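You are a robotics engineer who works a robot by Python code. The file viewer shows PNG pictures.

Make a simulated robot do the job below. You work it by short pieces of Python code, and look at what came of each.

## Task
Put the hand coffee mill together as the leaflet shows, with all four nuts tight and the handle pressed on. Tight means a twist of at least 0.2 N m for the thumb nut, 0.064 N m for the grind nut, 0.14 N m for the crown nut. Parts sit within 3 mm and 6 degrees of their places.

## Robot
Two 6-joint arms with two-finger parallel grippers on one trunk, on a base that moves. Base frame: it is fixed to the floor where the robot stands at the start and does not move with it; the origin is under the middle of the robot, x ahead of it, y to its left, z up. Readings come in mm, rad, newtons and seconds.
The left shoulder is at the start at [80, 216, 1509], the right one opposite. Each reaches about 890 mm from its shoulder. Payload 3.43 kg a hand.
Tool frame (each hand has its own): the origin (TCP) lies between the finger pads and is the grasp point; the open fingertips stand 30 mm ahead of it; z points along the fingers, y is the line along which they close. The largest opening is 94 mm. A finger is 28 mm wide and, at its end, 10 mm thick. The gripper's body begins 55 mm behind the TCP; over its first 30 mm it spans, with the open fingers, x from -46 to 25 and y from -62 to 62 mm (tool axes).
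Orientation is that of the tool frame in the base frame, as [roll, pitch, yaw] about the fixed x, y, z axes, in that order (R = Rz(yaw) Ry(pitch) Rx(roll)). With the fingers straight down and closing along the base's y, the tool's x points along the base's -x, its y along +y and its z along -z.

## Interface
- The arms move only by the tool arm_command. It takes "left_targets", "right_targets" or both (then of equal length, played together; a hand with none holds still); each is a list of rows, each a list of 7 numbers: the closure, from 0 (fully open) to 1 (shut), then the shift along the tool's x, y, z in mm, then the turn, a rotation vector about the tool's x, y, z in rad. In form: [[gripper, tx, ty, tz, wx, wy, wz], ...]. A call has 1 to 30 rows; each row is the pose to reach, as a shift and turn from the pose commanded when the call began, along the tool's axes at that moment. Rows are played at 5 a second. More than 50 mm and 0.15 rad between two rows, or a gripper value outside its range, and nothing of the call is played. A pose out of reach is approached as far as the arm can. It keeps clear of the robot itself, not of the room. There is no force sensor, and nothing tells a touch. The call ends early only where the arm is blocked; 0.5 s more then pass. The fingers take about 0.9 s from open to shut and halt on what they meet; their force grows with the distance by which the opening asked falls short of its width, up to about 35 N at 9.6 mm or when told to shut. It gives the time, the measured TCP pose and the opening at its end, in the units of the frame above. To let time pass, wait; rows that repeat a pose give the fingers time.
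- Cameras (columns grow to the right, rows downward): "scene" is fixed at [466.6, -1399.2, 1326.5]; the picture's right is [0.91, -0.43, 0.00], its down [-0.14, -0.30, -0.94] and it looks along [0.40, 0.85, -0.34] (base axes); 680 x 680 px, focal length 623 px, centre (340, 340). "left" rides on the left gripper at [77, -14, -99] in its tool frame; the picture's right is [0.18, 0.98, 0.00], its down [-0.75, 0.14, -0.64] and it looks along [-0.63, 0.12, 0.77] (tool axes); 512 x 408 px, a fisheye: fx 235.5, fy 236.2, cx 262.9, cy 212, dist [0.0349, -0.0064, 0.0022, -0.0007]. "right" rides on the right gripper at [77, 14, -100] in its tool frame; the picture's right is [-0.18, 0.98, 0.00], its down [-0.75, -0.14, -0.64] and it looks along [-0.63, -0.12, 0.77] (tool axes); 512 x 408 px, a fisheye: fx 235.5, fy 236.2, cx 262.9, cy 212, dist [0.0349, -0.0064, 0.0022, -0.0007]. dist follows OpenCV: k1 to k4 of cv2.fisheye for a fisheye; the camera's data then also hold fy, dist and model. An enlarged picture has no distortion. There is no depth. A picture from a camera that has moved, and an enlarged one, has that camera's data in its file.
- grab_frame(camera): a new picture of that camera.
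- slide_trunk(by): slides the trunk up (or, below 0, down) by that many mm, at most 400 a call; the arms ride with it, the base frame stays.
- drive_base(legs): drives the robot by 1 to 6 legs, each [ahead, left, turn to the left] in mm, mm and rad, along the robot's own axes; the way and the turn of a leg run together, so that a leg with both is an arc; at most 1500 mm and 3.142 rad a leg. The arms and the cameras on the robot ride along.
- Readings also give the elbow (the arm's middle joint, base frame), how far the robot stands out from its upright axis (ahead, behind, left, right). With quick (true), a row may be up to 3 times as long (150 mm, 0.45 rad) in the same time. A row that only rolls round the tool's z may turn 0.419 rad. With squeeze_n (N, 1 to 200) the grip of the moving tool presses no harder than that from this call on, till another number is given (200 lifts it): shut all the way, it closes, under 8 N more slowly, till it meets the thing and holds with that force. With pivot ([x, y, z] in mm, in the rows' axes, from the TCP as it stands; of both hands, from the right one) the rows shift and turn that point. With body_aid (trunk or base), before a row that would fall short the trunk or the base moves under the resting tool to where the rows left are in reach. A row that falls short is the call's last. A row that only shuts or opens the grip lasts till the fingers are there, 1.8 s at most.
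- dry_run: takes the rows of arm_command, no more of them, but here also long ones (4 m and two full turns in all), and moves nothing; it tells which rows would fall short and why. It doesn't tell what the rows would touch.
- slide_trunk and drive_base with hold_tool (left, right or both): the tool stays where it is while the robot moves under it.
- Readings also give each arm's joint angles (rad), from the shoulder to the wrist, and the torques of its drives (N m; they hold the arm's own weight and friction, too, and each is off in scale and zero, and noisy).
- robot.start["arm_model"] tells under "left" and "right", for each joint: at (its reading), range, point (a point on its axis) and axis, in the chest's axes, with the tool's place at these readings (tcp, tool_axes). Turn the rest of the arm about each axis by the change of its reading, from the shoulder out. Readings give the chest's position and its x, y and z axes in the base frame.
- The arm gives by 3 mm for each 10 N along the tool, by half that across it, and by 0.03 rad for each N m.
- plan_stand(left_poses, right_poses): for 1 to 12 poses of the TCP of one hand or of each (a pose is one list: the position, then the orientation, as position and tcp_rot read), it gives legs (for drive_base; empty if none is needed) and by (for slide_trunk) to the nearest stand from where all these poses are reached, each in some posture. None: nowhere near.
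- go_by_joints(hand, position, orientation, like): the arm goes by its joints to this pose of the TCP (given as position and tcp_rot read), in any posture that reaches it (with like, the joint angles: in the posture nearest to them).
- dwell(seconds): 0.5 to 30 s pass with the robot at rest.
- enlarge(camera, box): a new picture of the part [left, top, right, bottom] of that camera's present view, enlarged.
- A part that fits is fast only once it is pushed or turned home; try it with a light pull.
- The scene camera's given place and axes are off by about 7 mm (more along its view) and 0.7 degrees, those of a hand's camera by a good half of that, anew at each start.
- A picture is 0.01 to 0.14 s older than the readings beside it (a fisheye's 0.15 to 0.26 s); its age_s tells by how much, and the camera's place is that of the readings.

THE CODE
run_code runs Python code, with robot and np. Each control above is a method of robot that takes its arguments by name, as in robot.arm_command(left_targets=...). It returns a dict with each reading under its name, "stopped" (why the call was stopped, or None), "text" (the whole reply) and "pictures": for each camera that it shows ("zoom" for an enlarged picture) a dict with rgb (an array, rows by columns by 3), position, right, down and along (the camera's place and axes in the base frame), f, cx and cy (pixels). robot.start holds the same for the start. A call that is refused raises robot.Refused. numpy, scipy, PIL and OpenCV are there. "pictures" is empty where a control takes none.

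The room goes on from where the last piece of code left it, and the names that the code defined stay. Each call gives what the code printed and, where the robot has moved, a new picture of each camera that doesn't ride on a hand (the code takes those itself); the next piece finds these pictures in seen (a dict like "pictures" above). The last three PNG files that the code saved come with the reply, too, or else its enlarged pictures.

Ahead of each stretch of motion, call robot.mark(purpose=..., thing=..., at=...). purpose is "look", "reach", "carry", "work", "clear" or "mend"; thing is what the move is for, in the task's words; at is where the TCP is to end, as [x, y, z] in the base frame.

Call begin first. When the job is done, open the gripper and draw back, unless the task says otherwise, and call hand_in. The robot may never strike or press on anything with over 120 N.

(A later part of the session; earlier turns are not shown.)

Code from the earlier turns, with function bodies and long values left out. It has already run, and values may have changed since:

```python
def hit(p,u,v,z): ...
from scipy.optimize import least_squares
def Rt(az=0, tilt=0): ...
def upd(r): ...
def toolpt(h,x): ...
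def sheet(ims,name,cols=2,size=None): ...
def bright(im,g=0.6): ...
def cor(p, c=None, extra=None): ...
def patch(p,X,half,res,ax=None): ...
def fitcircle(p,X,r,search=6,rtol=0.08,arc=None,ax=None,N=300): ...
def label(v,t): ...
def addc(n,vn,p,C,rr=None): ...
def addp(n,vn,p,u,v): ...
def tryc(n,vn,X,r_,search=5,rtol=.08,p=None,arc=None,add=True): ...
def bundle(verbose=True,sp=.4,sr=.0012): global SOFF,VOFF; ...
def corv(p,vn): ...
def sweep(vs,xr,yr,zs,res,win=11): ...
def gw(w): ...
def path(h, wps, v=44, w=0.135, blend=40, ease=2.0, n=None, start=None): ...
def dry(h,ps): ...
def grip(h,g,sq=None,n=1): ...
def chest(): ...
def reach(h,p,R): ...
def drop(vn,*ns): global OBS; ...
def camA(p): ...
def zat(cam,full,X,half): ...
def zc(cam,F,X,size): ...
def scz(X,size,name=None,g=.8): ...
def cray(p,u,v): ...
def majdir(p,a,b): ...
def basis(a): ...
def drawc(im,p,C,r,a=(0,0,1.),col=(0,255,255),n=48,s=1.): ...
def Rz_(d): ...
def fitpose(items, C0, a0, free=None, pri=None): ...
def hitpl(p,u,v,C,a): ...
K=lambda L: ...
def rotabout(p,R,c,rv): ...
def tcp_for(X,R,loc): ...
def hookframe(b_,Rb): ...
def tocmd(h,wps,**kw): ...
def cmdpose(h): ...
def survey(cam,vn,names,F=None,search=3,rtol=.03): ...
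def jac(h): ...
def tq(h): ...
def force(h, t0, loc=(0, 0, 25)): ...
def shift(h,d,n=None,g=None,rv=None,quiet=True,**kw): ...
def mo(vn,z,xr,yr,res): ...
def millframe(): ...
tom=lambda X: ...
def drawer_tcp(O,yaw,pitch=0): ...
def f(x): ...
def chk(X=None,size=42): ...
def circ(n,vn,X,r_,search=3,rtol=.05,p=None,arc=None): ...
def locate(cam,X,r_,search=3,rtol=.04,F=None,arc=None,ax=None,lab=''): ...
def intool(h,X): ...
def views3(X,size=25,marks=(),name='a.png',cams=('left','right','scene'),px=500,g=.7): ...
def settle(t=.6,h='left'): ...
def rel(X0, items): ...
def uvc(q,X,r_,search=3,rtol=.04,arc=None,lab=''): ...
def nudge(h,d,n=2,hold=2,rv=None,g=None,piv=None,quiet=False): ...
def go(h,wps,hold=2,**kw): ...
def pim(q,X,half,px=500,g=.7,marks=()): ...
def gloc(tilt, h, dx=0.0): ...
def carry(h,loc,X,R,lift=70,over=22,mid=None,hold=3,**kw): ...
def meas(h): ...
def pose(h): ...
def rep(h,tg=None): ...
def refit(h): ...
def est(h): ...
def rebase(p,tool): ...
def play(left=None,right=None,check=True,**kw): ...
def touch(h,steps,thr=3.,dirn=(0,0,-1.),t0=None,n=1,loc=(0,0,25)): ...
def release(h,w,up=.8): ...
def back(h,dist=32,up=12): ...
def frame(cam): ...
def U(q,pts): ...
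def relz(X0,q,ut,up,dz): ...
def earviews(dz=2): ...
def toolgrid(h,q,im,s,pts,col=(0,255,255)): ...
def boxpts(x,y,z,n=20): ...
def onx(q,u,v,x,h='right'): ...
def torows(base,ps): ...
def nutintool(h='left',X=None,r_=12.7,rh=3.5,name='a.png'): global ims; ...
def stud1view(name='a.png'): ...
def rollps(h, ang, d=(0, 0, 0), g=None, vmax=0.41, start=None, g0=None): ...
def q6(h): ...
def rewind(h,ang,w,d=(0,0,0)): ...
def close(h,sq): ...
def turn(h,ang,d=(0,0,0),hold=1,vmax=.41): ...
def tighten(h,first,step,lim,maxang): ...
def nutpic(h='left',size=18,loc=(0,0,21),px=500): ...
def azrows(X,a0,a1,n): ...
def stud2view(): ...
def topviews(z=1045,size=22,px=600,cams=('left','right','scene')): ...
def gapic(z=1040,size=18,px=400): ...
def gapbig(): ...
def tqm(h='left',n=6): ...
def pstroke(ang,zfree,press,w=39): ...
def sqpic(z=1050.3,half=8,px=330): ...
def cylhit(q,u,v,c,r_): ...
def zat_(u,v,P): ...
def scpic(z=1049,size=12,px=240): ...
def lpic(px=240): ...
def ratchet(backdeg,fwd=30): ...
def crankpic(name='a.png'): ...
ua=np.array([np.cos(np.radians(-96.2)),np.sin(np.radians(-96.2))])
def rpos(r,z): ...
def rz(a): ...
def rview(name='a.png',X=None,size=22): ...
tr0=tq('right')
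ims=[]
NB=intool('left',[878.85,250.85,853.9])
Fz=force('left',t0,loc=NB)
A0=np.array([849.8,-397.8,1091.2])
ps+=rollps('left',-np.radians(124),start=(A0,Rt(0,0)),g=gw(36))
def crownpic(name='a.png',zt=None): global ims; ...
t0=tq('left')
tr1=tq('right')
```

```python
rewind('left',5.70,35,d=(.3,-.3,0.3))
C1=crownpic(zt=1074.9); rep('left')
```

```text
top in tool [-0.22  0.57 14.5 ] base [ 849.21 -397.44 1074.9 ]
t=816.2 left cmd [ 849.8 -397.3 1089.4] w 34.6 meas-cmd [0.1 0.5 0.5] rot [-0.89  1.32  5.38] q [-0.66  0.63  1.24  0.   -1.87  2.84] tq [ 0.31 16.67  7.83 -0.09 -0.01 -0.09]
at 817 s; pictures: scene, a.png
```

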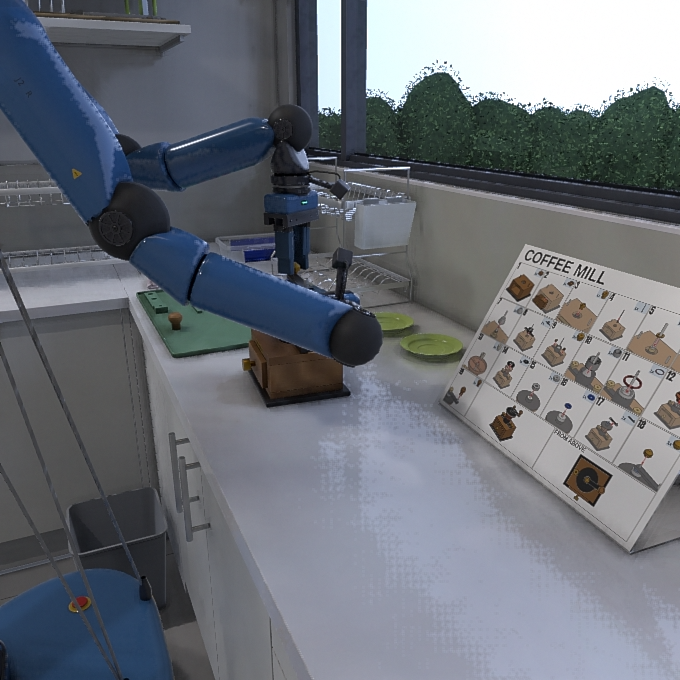

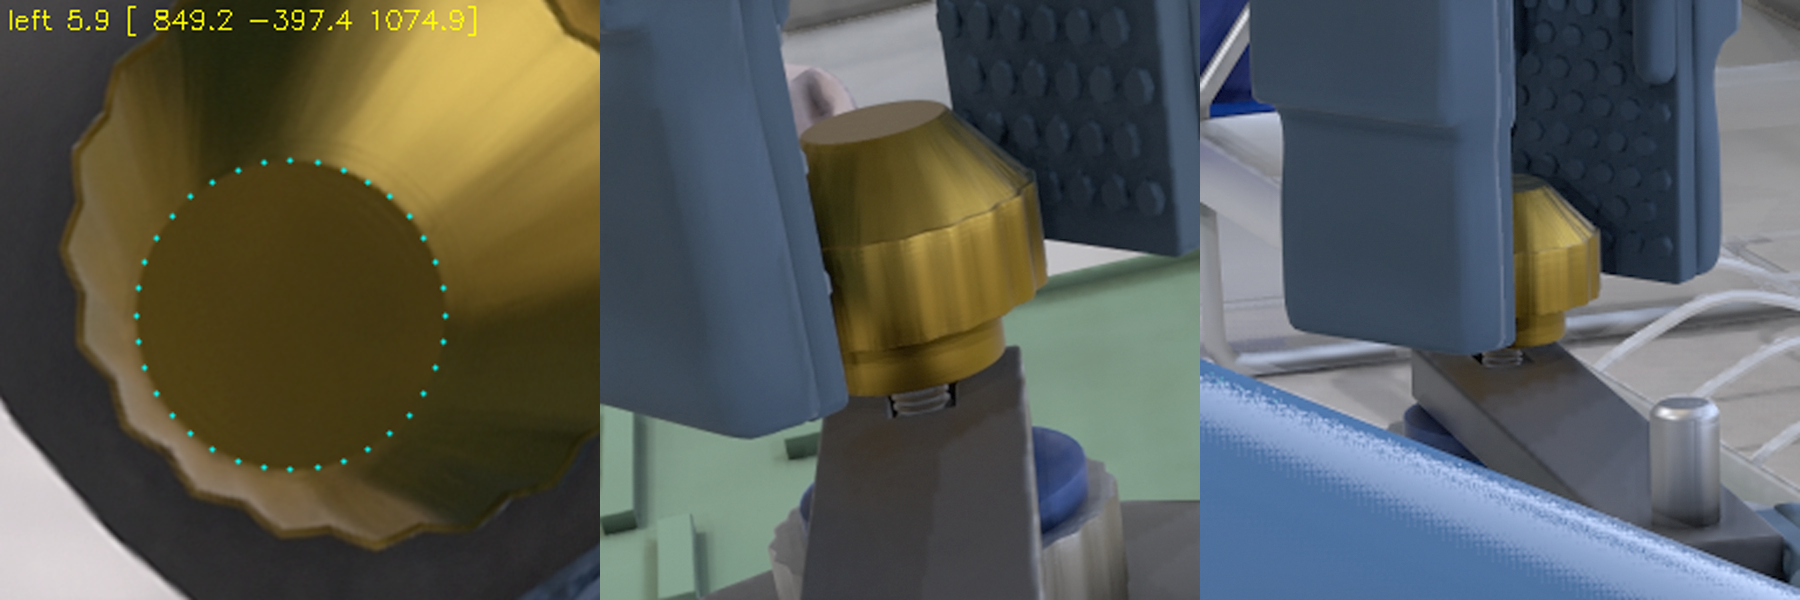

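```python
for k in range(2):
    close('left',25); t0=tq('left')
    turn('left',5.70,d=(0,0,-.8),hold=0)
    print(force('left',t0),'right',force('right',tr1))
    if tq('left')[-1]<-.13: break
    rewind('left',5.70,35,d=(0,0,0.05))
C1=crownpic(zt=1073.4)
```

```text
t=823.0 left cmd [ 849.8 -397.3 1088.6] w 22.5 meas-cmd [ 0.4 -1.3 -0.1] rot [ 0.7  -2.46 -0.8 ] q [-0.67  0.63  1.24 -0.   -1.87 -2.87] tq [-0.01 15.79  7.07 -0.05  0.08 -0.06]
[ 1.2  -0.54 -0.62] right [-0.1  -0.07 -0.94]
t=833.3 left cmd [ 849.8  -397.3  1087.85] w 22.6 meas-cmd [0.3  0.2  0.25] rot [-0.31  3.38 -3.8 ] q [-0.66  0.63  1.23  0.   -1.86 -2.87] tq [ 0.51 16.99  8.02 -0.33  0.1   0.02]
[-0.41 -0.84 -0.6 ] right [ 1.93  0.22 -0.6 ]
top in tool [-1.35  0.22 14.5 ] base [ 848.86 -396.3  1073.4 ]
at 839 s; pictures: scene, a.png
```

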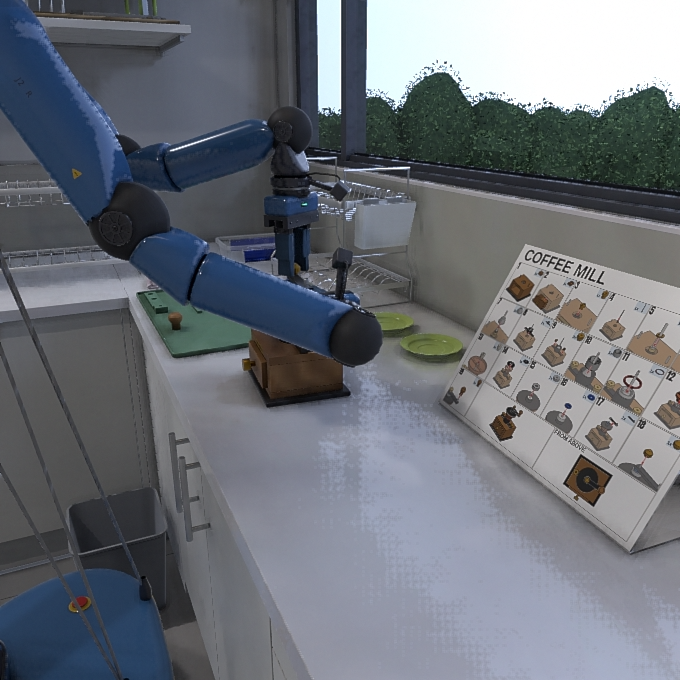

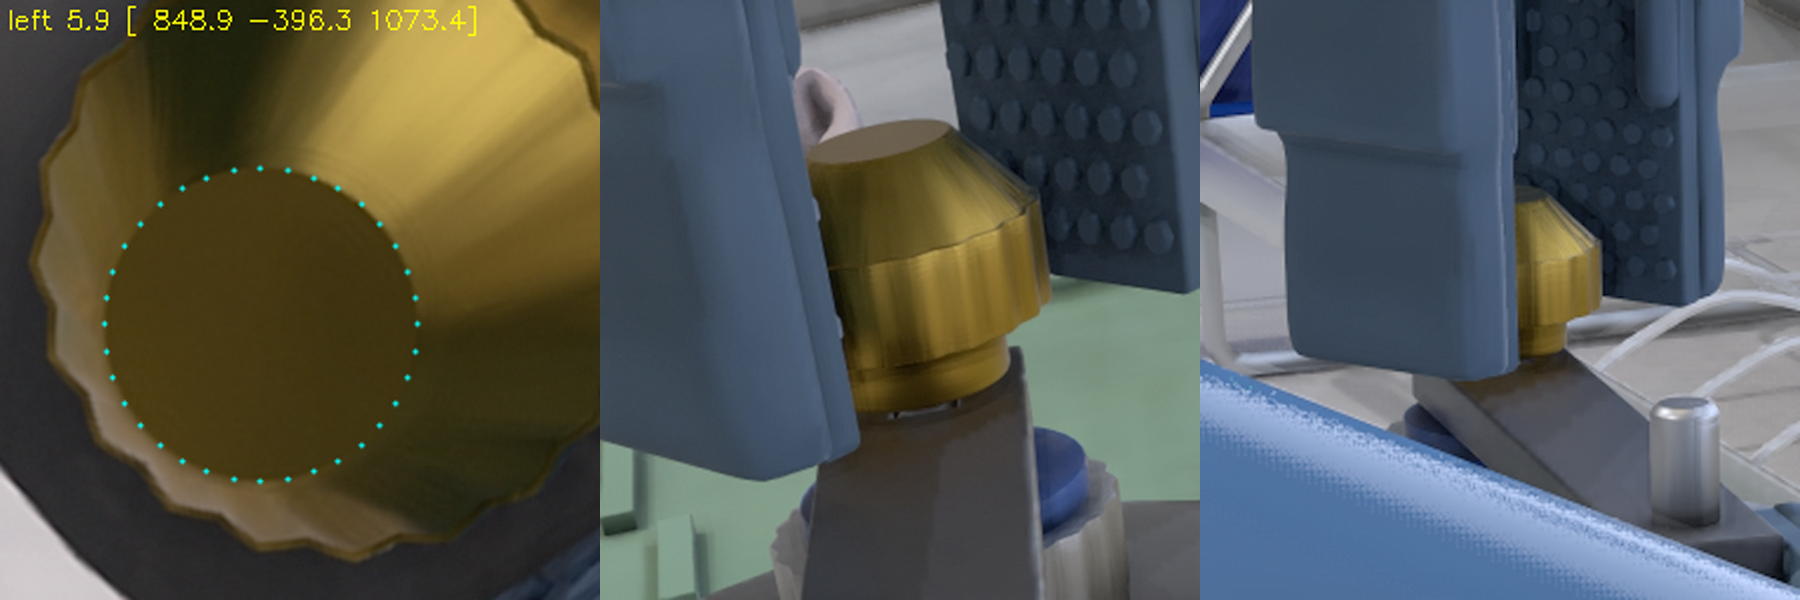

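```python
shift('left',[-.4,.4,0],n=1) if False else None
close('left',25); t0=tq('left')
turn('left',5.70,d=(-.2,.2,-.6),hold=0)
print(force('left',t0),'right',force('right',tr1))
if tq('left')[-1]>-.12:
    rewind('left',5.70,35,d=(0,0,0.1))
C1=crownpic(zt=1072.7)
```

```text
t=844.5 left cmd [ 849.6 -397.1 1087.3] w 22.5 meas-cmd [-0.6  0.7 -0.5] rot [-0.93 -0.69 -2.8 ] q [-0.67  0.62  1.24 -0.   -1.86 -2.87] tq [ 0.23 18.37  9.12 -0.05 -0.38 -0.07]
[ 2.01 -0.85 -2.37] right [-0.96  0.8   0.86]
top in tool [-0.41  0.59 14.7 ] base [ 848.89 -397.09 1072.7 ]
at 850 s; pictures: scene, a.png
```

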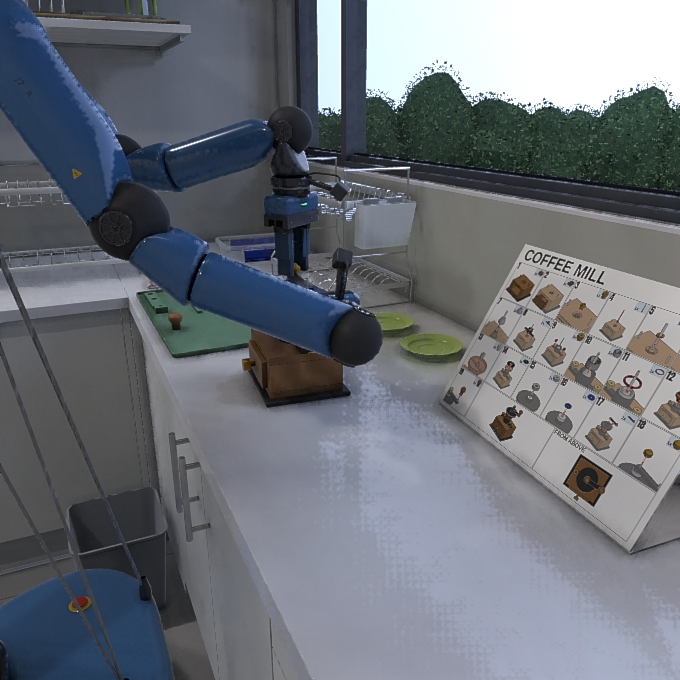

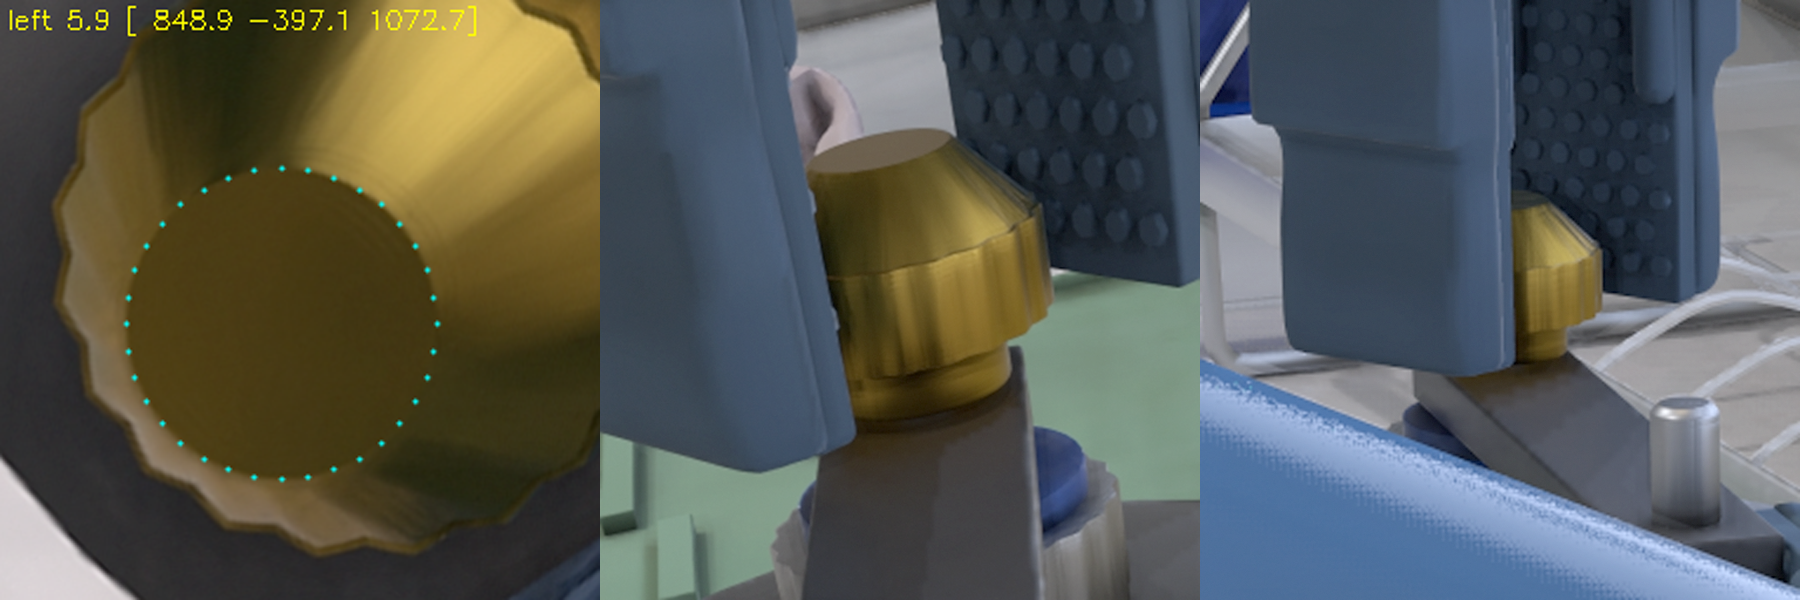

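```python
close('left',30); t0=tq('left'); shift('left',[-.2,0,-.4],n=1) if False else None
ps=rollps('left',2.6,d=(-.2,0,-.4)); play(left=ps)
done=tq('left')[-1]<-.2
if not done: done=tighten('left',.8,.75,.16,3.1)
print(done,'right',force('right',tr1))
```

```text
t=853.2 left cmd [ 849.4 -397.1 1087. ] w 22.6 meas-cmd [-0.6 -0.6 -0.2] rot [-3.13 -2.96  1.2 ] q [-0.67  0.62  1.25  0.   -1.86  0.23] tq [-0.24 17.11  8.18 -0.01 -0.49 -0.02]
  turned 0.80 tq6 -0.21 lag 4 w 22.6 q6 -0.56
True right [-0.54  0.09  0.14]
at 855 s; pictures: scene
```

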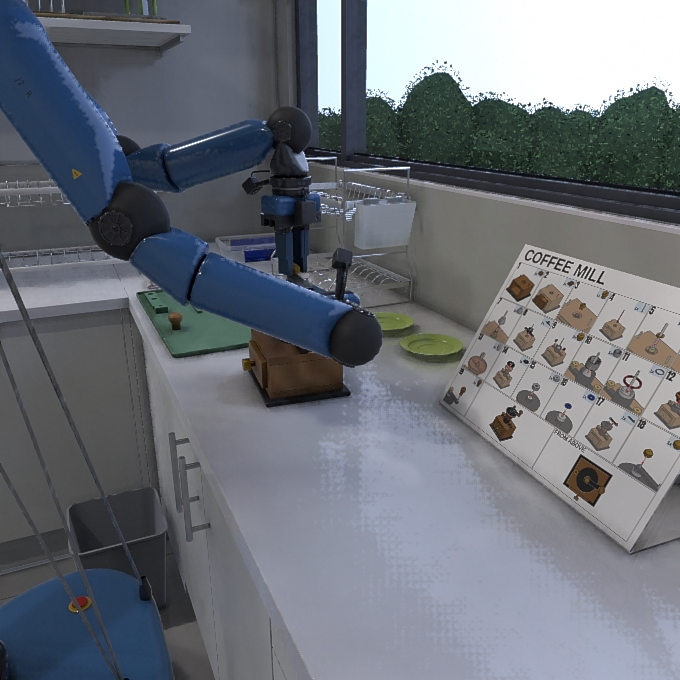

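```python
done=tighten('left',.4,.35,.32,1.5)
print(done,'right',force('right',tr1),force('right',tr0))
C1=crownpic(zt=1072.3)
```

```text
turned 0.40 tq6 -0.35 lag 5 w 23.3 q6 -0.96
True right [-0.82 -0.75 -0.04] [-1.2  -1.32 -0.31]
top in tool [-1.18  0.   14.7 ] base [ 849.33 -398.28 1072.3 ]
at 857 s; pictures: scene, a.png
```

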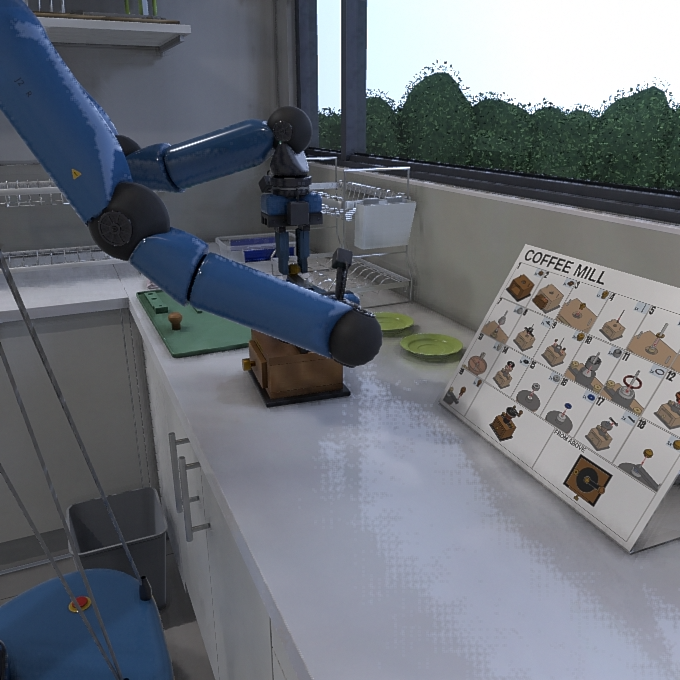

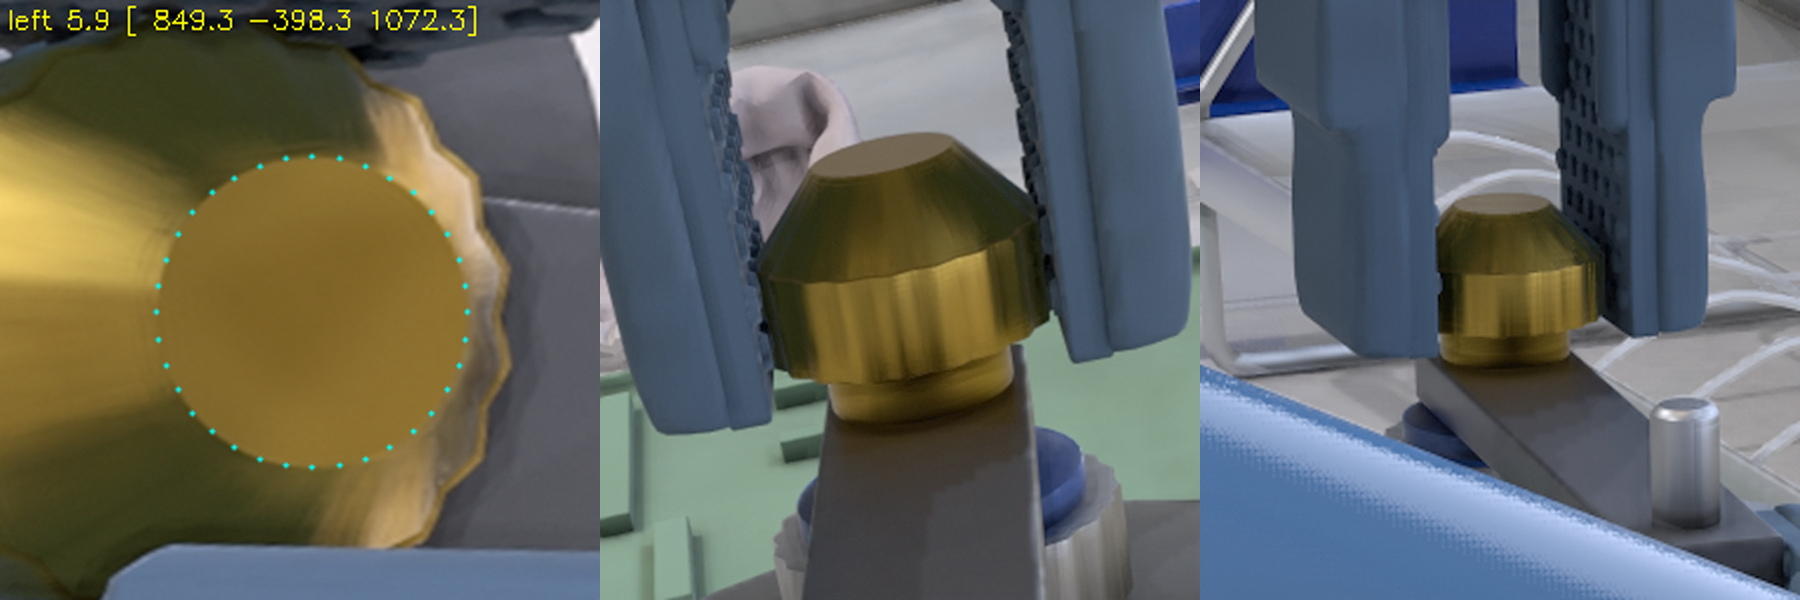

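```python
robot.mark(purpose='clear',thing='crown nut',at=[849.4,-397.1,1106])
release('left',38,up=.3)
robot.mark(purpose='reach',thing='handle',at=[703,-6,915])
R0_=Rt(0,0)
go('left',[((849.4,-397.1,1107),None,gw(40)),((868,-300,1098),Rt(-78,0),gw(44)),((810,-130,1020),Rt(-40,0),gw(48)),((708,-14,975),R0_,gw(50)),((703,-6,962),R0_,gw(50)),((703,-6,942),R0_,gw(50))],hold=2,blend=25)
F=frame('left'); HN=np.array([703,-6,880.])
pl=zc('left',F,HN,36); psn=scz(HN,34); pr=zc('right',frame('right'),np.array([849.7,-397.8,1056.]),22)
sheet([bright(pl['rgb'],.7),bright(psn['rgb'],.7),bright(pr['rgb'],.7)],'a.png',3,size=640)
```

```text
t=861.8 left cmd [703.  -6. 942.] w 50.2 meas-cmd [0.7 0.3 2.8] rot [ 0.59 -2.   -1.59] q [ 0.16 -0.17  1.87  0.   -1.7  -0.16] tq [ 0.44  4.89  7.99 -0.02 -0.02 -0.02]
at 862 s; pictures: scene, a.png
```

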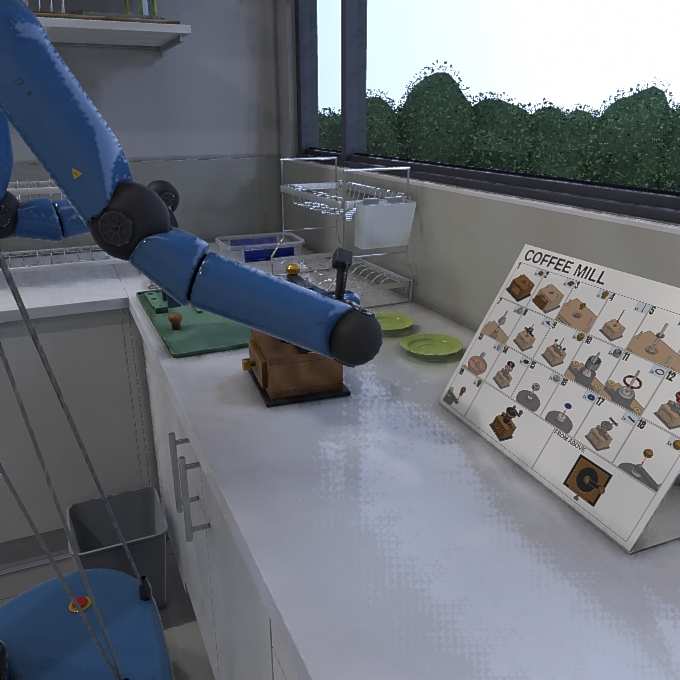

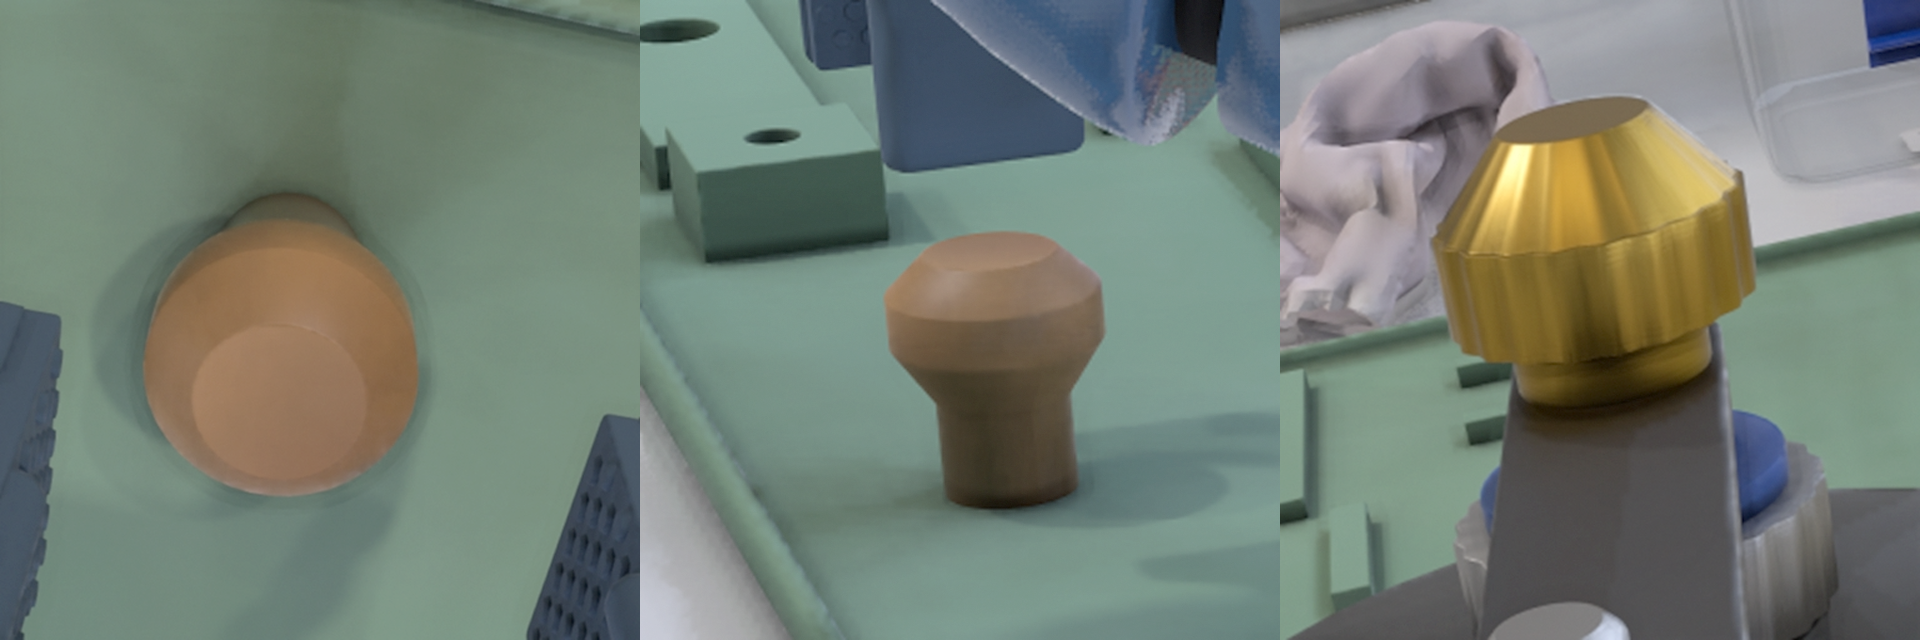

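```python
ql=cor(pl); ql['s']=640/pl['rgb'].shape[0]; qs=cor(psn); qs['s']=640/psn['rgb'].shape[0]
items=[(ql,'H','rt',U(ql,[(192,400),(280,324),(367,400),(280,477),(215,350),(342,347)])),
       (ql,'hb','rb',U(ql,[(144,370),(418,375),(285,247),(190,283)])),
       (ql,0,'rn',U(ql,[(288,193),(250,203),(325,205)])),
       (qs,'H','rt',U(qs,[(275,255),(421,246),(350,231),(348,269)])),
       (qs,'hb','rb',U(qs,[(245,297),(463,283),(358,322)])),
       (qs,'hl','rb',U(qs,[(249,343),(465,327),(360,371)])),
       (qs,0,'rn',U(qs,[(306,492),(438,482),(370,508)]))]
C,a,fr=fitpose(items,[703,-6,853.7],[0,0,1.],dict(H=39,rt=10.5,hb=33,hl=25,rb=17,rn=10.5),pri=lambda C,a,fr:[a[0]*100,a[1]*100])
ims=[]
for z in (890,892,894): locate('left',np.array([C[0],C[1],z]),fr['rt'],F=F,rtol=.06)
sheet(ims,'a.png',3)
```

```text
C [706.83  -9.68 854.32] axis [-0.002, 0.003, 1.0] az 127.0 el 89.8 {'H': 37.8, 'rt': 10.2, 'hb': 31.4, 'hl': 24.1, 'rb': 16.1, 'rn': 10.2} rms 0.50
at 862 s; pictures: a.png
```

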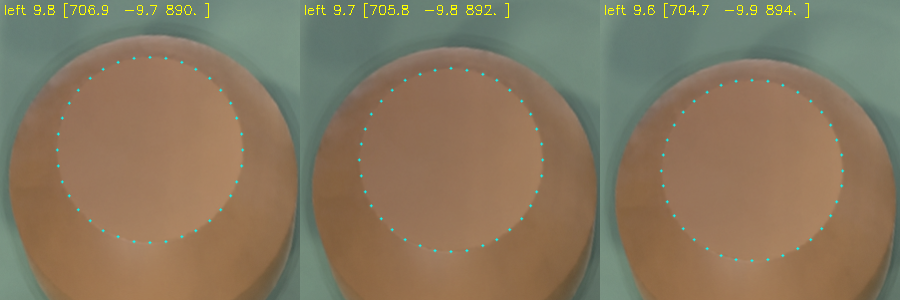

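```python
go('left',[((707.6,-9.5,925),R0_,gw(46)),((707.6,-9.5,906.3),R0_,gw(44))],hold=1,v=18,blend=8)
close('left',35); settle(.5)
F=frame('left'); HN=np.array([707.6,-9.5,878.]); ims=[]
Ct=locate('left',np.array([707.6,-9.5,891.7]),9.8,F=F,rtol=.06)
pl=zc('left',F,HN,28); psn=scz(HN,34)
sheet([bright(pl['rgb'],.7),bright(psn['rgb'],.7),ims[0]],'a.png',3,size=640); print(intool('left',Ct))
```

```text
t=863.9 left cmd [707.6  -9.5 906.3] w 44.3 meas-cmd [0.7 1.7 1.4] rot [0.59 0.   0.59] q [ 0.15 -0.15  1.74  0.   -1.59 -0.15] tq [ 0.17  5.62  8.03 -0.11 -0.09 -0.01]
t=866.4 left cmd [707.6  -9.5 906.3] w 30.4 meas-cmd [ 0.8 -0.2  1.6] rot [ 0.59  2.   -0.59] q [ 0.15 -0.15  1.74  0.   -1.59 -0.14] tq [ 0.32  4.51  7.    0.09  0.22 -0.03]
[ 1.64 -0.17 14.6 ]
at 868 s; pictures: scene, a.png
```

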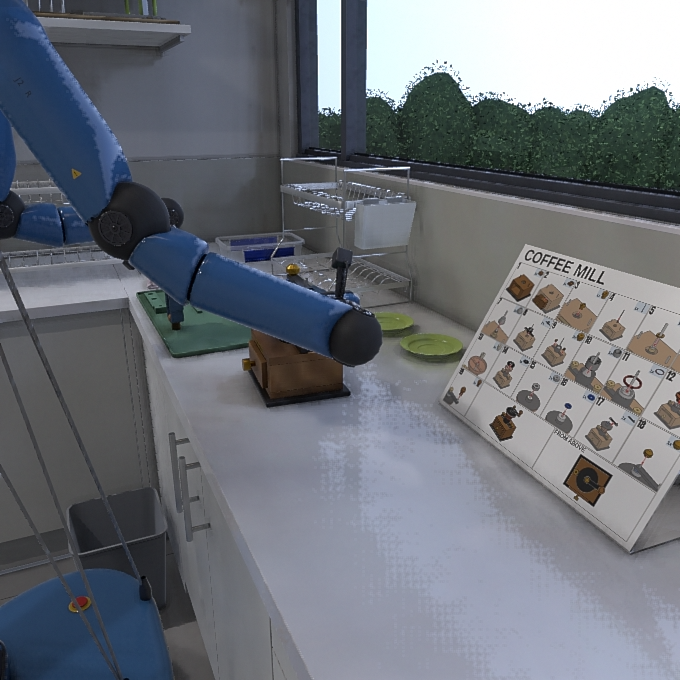

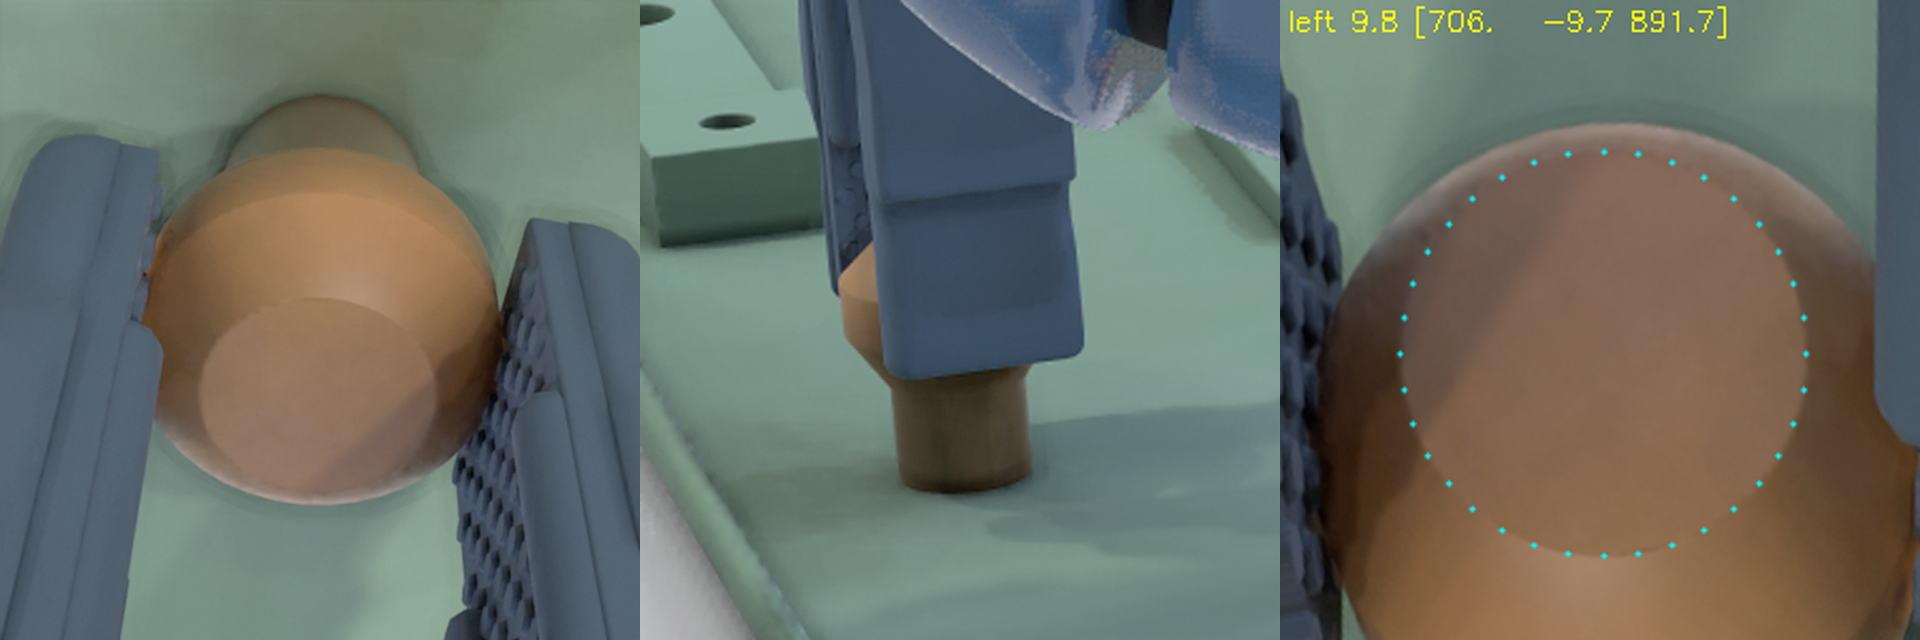

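```python
HB=np.array([.6,-.1,54.2])
tg=tcp_for(rpos(82,1069.),R0_,HB); print(tg)
for p in [(712,-14,965),(850,-160,1040),(900,-310,1105),(893,-400,1122),(870,-462,1130),tg+[0,0,7],tg,tg-[0,0,17]]: print(np.round(p),reach('left',np.array(p,float),R0_))
```

```text
[ 841.44 -479.22 1123.2 ]
[712 -14 965] (array([ 0.13, -0.15,  0.  ,  1.91,  0.  , -1.77, -0.13]), 0.0)
[ 850 -160 1040] (array([-0.24,  0.29,  0.  ,  1.62,  0.  , -1.92,  0.24]), 0.0)
[ 900 -310 1105] (array([-0.48,  0.62,  0.  ,  1.3 ,  0.  , -1.92,  0.49]), 0.0)
[ 893 -400 1122] (array([-0.62,  0.77,  0.  ,  1.08,  0.  , -1.85,  0.63]), 0.0)
[ 870 -462 1130] (array([-0.72,  0.85,  0.  ,  0.95,  0.  , -1.8 ,  0.73]), 0.0)
[ 841. -479. 1130.] (array([-0.78,  0.82,  0.  ,  1.02,  0.  , -1.84,  0.78]), 0.0)
[ 841. -479. 1123.] (array([-0.78,  0.82,  0.  ,  1.  ,  0.  , -1.82,  0.78]), 0.0)
[ 841. -479. 1106.] (array([-0.78,  0.81,  0.  ,  0.96,  0.  , -1.77,  0.78]), 0.0)
at 868 s; pictures: none, as the robot has not moved
```

```python
robot.mark(purpose='carry',thing='handle',at=[float(tg[0]),float(tg[1]),1112.])
go('left',[((709,-11,965),None),((850,-160,1040),None),((900,-310,1105),None),((893,-400,1124),None),((868,-464,1131),None),(tg+[0,0,8],None),(tg,None)],hold=3,blend=25)
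P=views3(rpos(82,1066.),20,px=640)
```

```text
t=873.4 left cmd [ 841.44 -479.22 1123.2 ] w 30.4 meas-cmd [-1.14 -0.48  0.5 ] rot [ 0.6   2.   -2.59] q [-0.78  0.81  1.02  0.   -1.83  0.78] tq [ 0.47 19.77  8.1  -0.07  0.   -0.01]
at 873 s; pictures: scene, a.png
```

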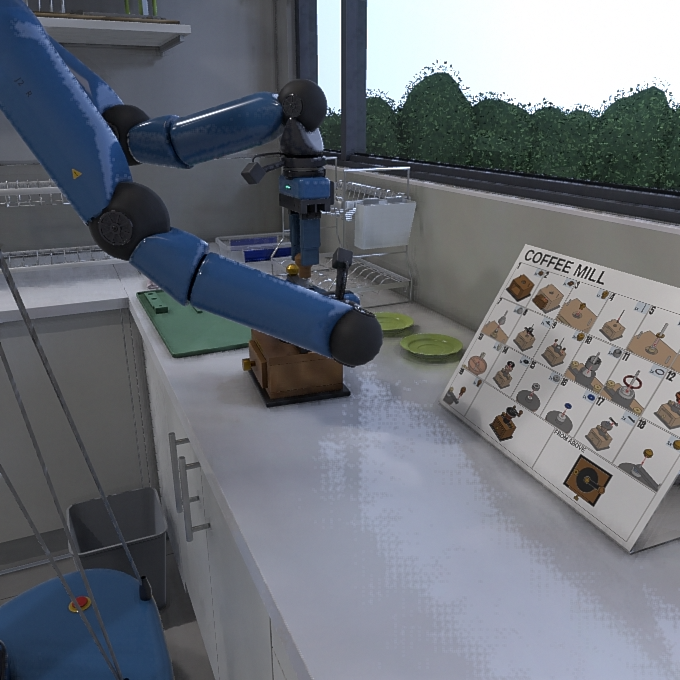

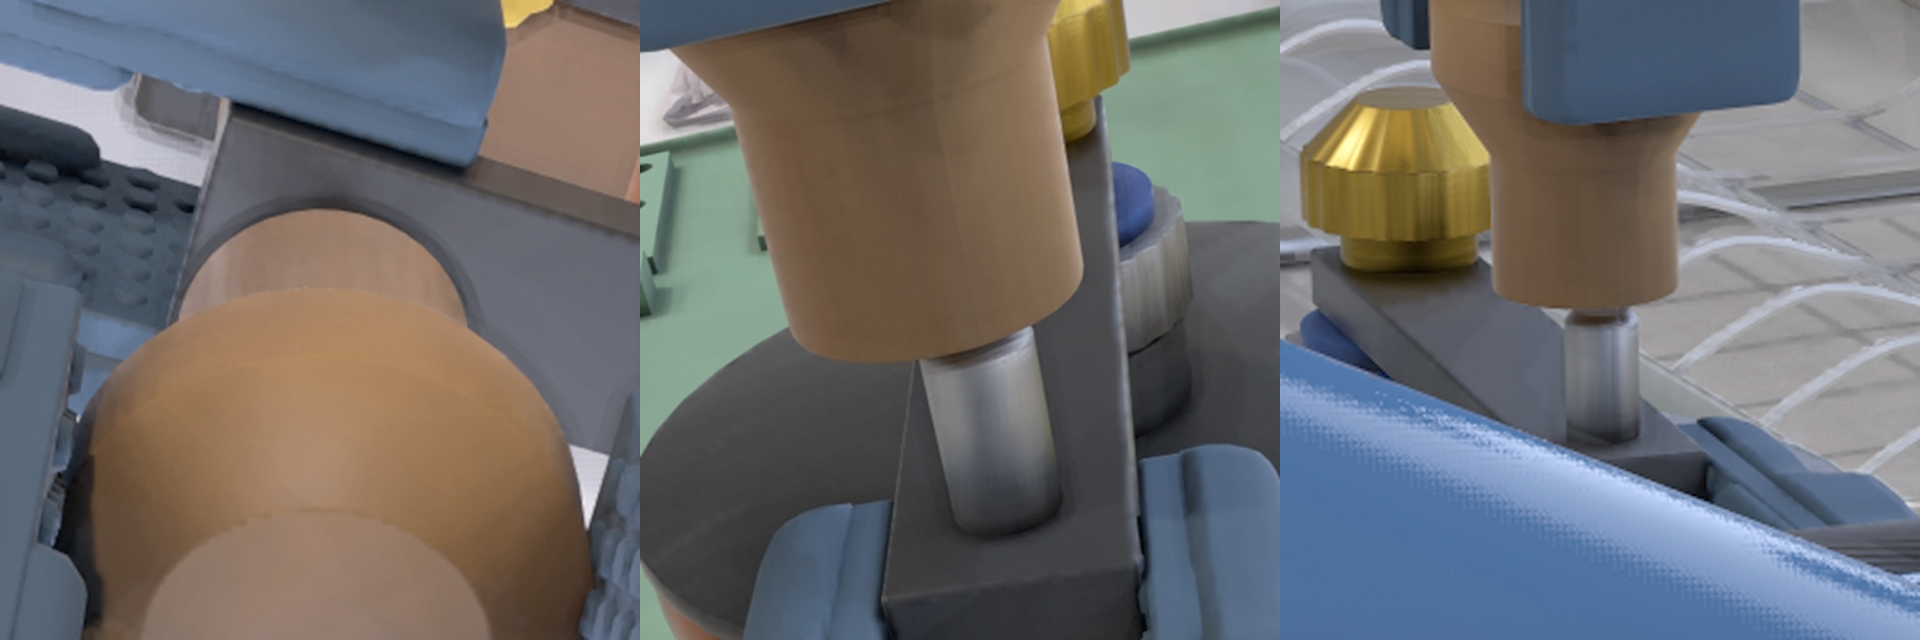

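```python
ql=P['left']; s=ql['s']; hb=toolpt('left',HB)[0]
e1=hit(ql,231/s,110/s,1051.7); e2=hit(ql,172/s,322/s,1051.7); n1=hit(ql,480/s,190/s,1051.7); n2=hit(ql,638/s,232/s,1051.7); f1=hit(ql,580/s,443/s,1051.7)
al=(n2-n1)/np.linalg.norm(n2-n1); ac=np.array([al[1],-al[0],0]); print('along az',np.degrees(np.arctan2(al[1],al[0])),'width',(f1-n1)@ac,'end dir',np.degrees(np.arctan2(*(e2-e1)[1::-1])))
al=np.r_[-ua,0]; ac=np.array([al[1],-al[0],0])
pin=al*((e1@al+e2@al)/2+10)+ac*(n1@ac+9); print('pin',pin,'handle',hb)
pts=[hit(ql,u/s,v/s,hb[2]) for u,v in [(186,298),(215,250),(265,217),(325,209),(390,226),(440,268),(463,310)]]
r=least_squares(lambda v:[np.hypot(p[0]-v[0],p[1]-v[1])-v[2] for p in pts],[hb[0],hb[1],10]); print('neck',r.x)
print('handle-pin (left cam)',r.x[:2]-pin[:2])
d=rel(rpos(82,1065.),[(P['right'],(336,338),(297.5,297),0),(P['scene'],(322,314),(304.5,287),0)])
```

```text
along az 85.52669508385723 width 17.965583492244495 end dir -5.794349518325699
pin [ 843.02 -478.84    0.  ] handle [ 840.84 -479.32 1069.  ]
neck [ 840.7  -479.5     9.87]
handle-pin (left cam) [-2.32 -0.67]
offset [-1.95  0.04  3.24] res [0.04, 0.04]
at 873 s; pictures: none, as the robot has not moved
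```

```python
nudge('left',[1.5,.2,-1.4],n=2,hold=2); t0=tq('left'); upd(robot.grab_frame(camera='right')) if False else None; tr2=tq('right')
P=views3(rpos(82,1066.),20,px=640)
```

```text
t=874.2 left cmd [ 842.94 -479.02 1121.8 ] w 30.4 meas-cmd [-2.04  0.12  0.7 ] rot [ 0.6   2.   -2.59] q [-0.78  0.81  1.01  0.   -1.82  0.78] tq [ 0.47 19.2   8.04 -0.05 -0.03  0.04]
at 874 s; pictures: scene, a.png
```

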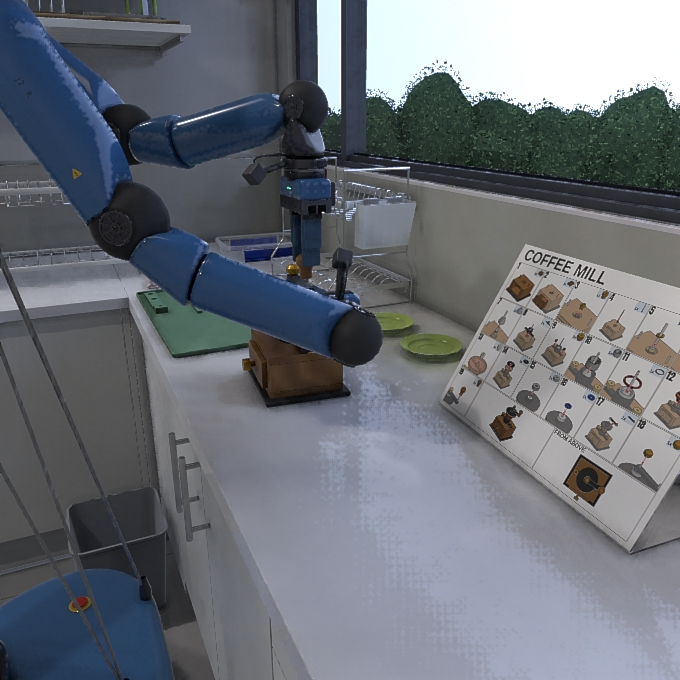

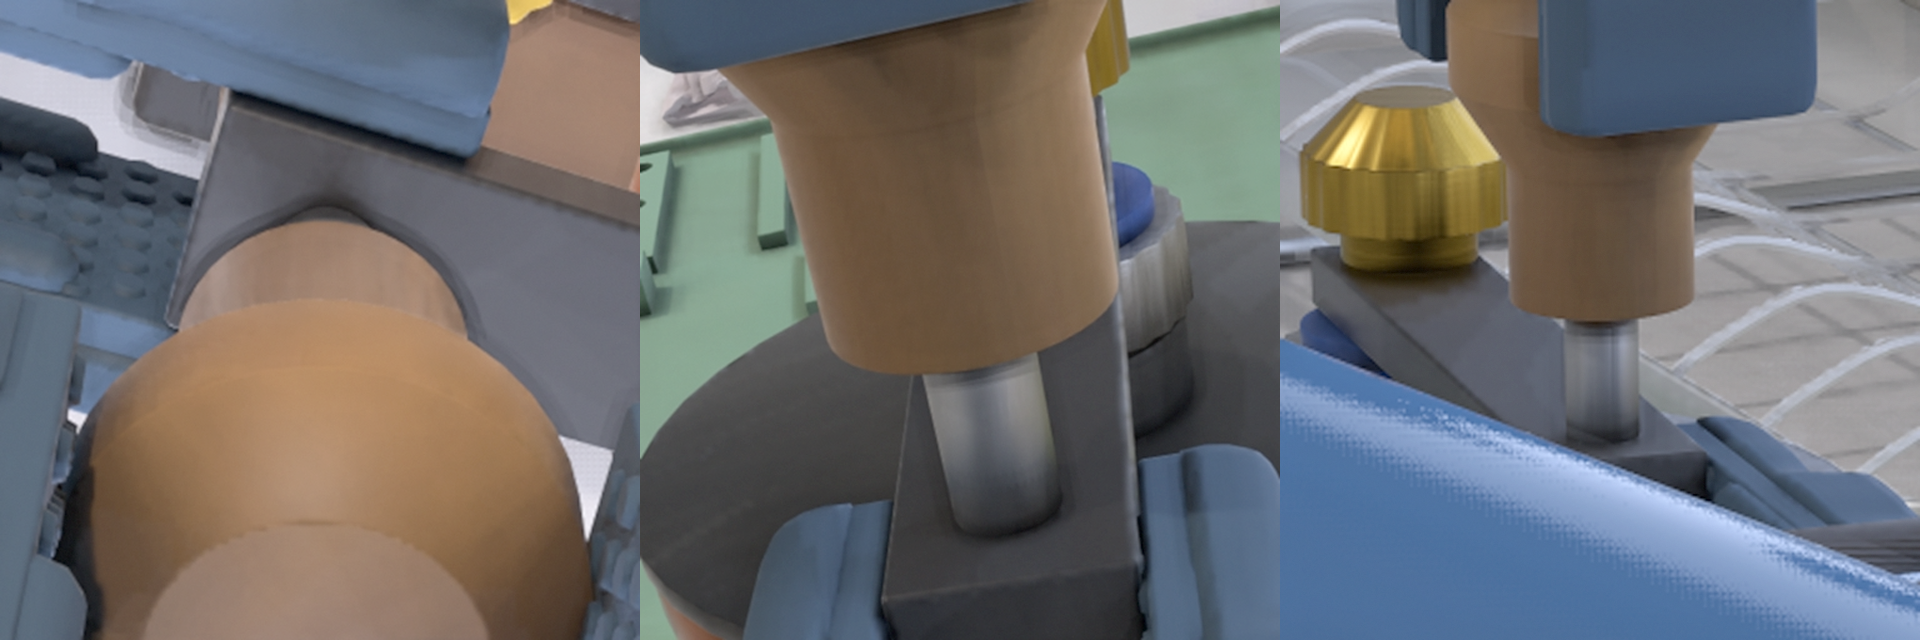

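```python
touch('left',[4,3,2.5,2,2],thr=2.5,t0=t0,n=1,loc=HB)
print('right',force('right',tr2))
P=views3(rpos(82,1060.),20,px=640)
```

```text
step 4 cmd [ 842.94 -479.02 1117.8 ] dev [-0.44 -0.48  0.5 ] F [-1.94  0.78  0.61]
  step 3 cmd [ 842.94 -479.02 1114.8 ] dev [-1.44 -0.68  3.8 ] F [-2.81  1.62  5.5 ]
right [ 2.14 -0.71 -3.52]
at 875 s; pictures: scene, a.png
```

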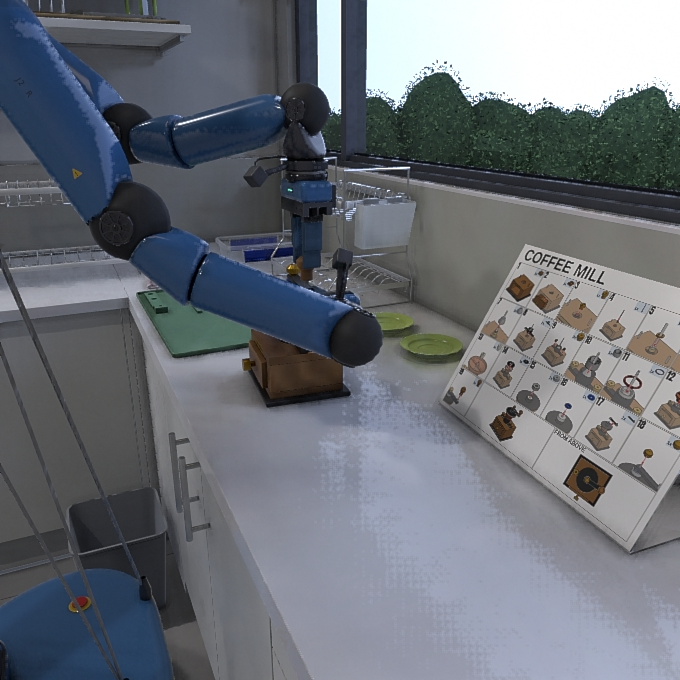

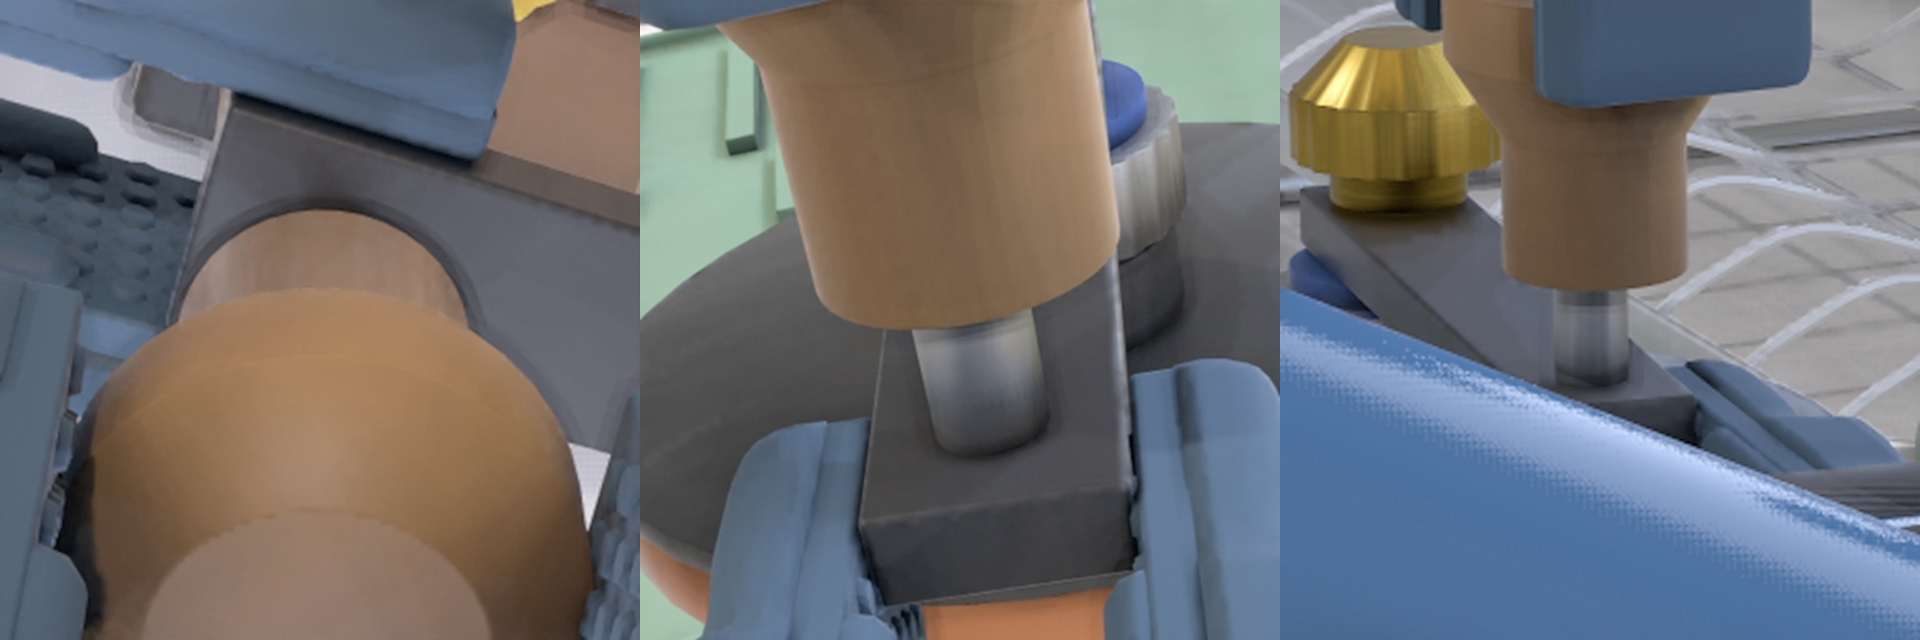

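```python
def hview(name='a.png',z=1060.):
    X=rpos(82,z); Fr=frame('right'); pr=zc('right',Fr,X,13); psn=scz(X,14); pl=zc('left',frame('left'),rpos(82,z),14)
    n=psn['rgb'].shape[0]; im=bright(psn['rgb'],.7)[n//4:3*n//4,n//4:3*n//4]
    sheet([bright(pr['rgb'],.7),im,bright(pl['rgb'],.7)],name,3,size=640)
hview()
rep('left'); rep('right')
```

```text
t=875.0 left cmd [ 842.94 -479.02 1114.8 ] w 30.4 meas-cmd [-1.44 -0.68  3.8 ] rot [ 1.6  5.  -2.6] q [-0.78  0.82  0.98  0.   -1.8   0.78] tq [ 1.11 17.74  6.44 -0.23  0.79 -0.01]
t=875.0 right cmd [ 838.83 -499.73 1037.35] w 17.4 meas-cmd [-0.43 -0.57  1.25] rot [-0.9   2.6  -2.01] q [ 0.5   0.41  0.79  1.41 -1.93  1.17] tq [-0.47 16.34  6.19  1.67 -1.38 -0.13]
at 875 s; pictures: a.png
```

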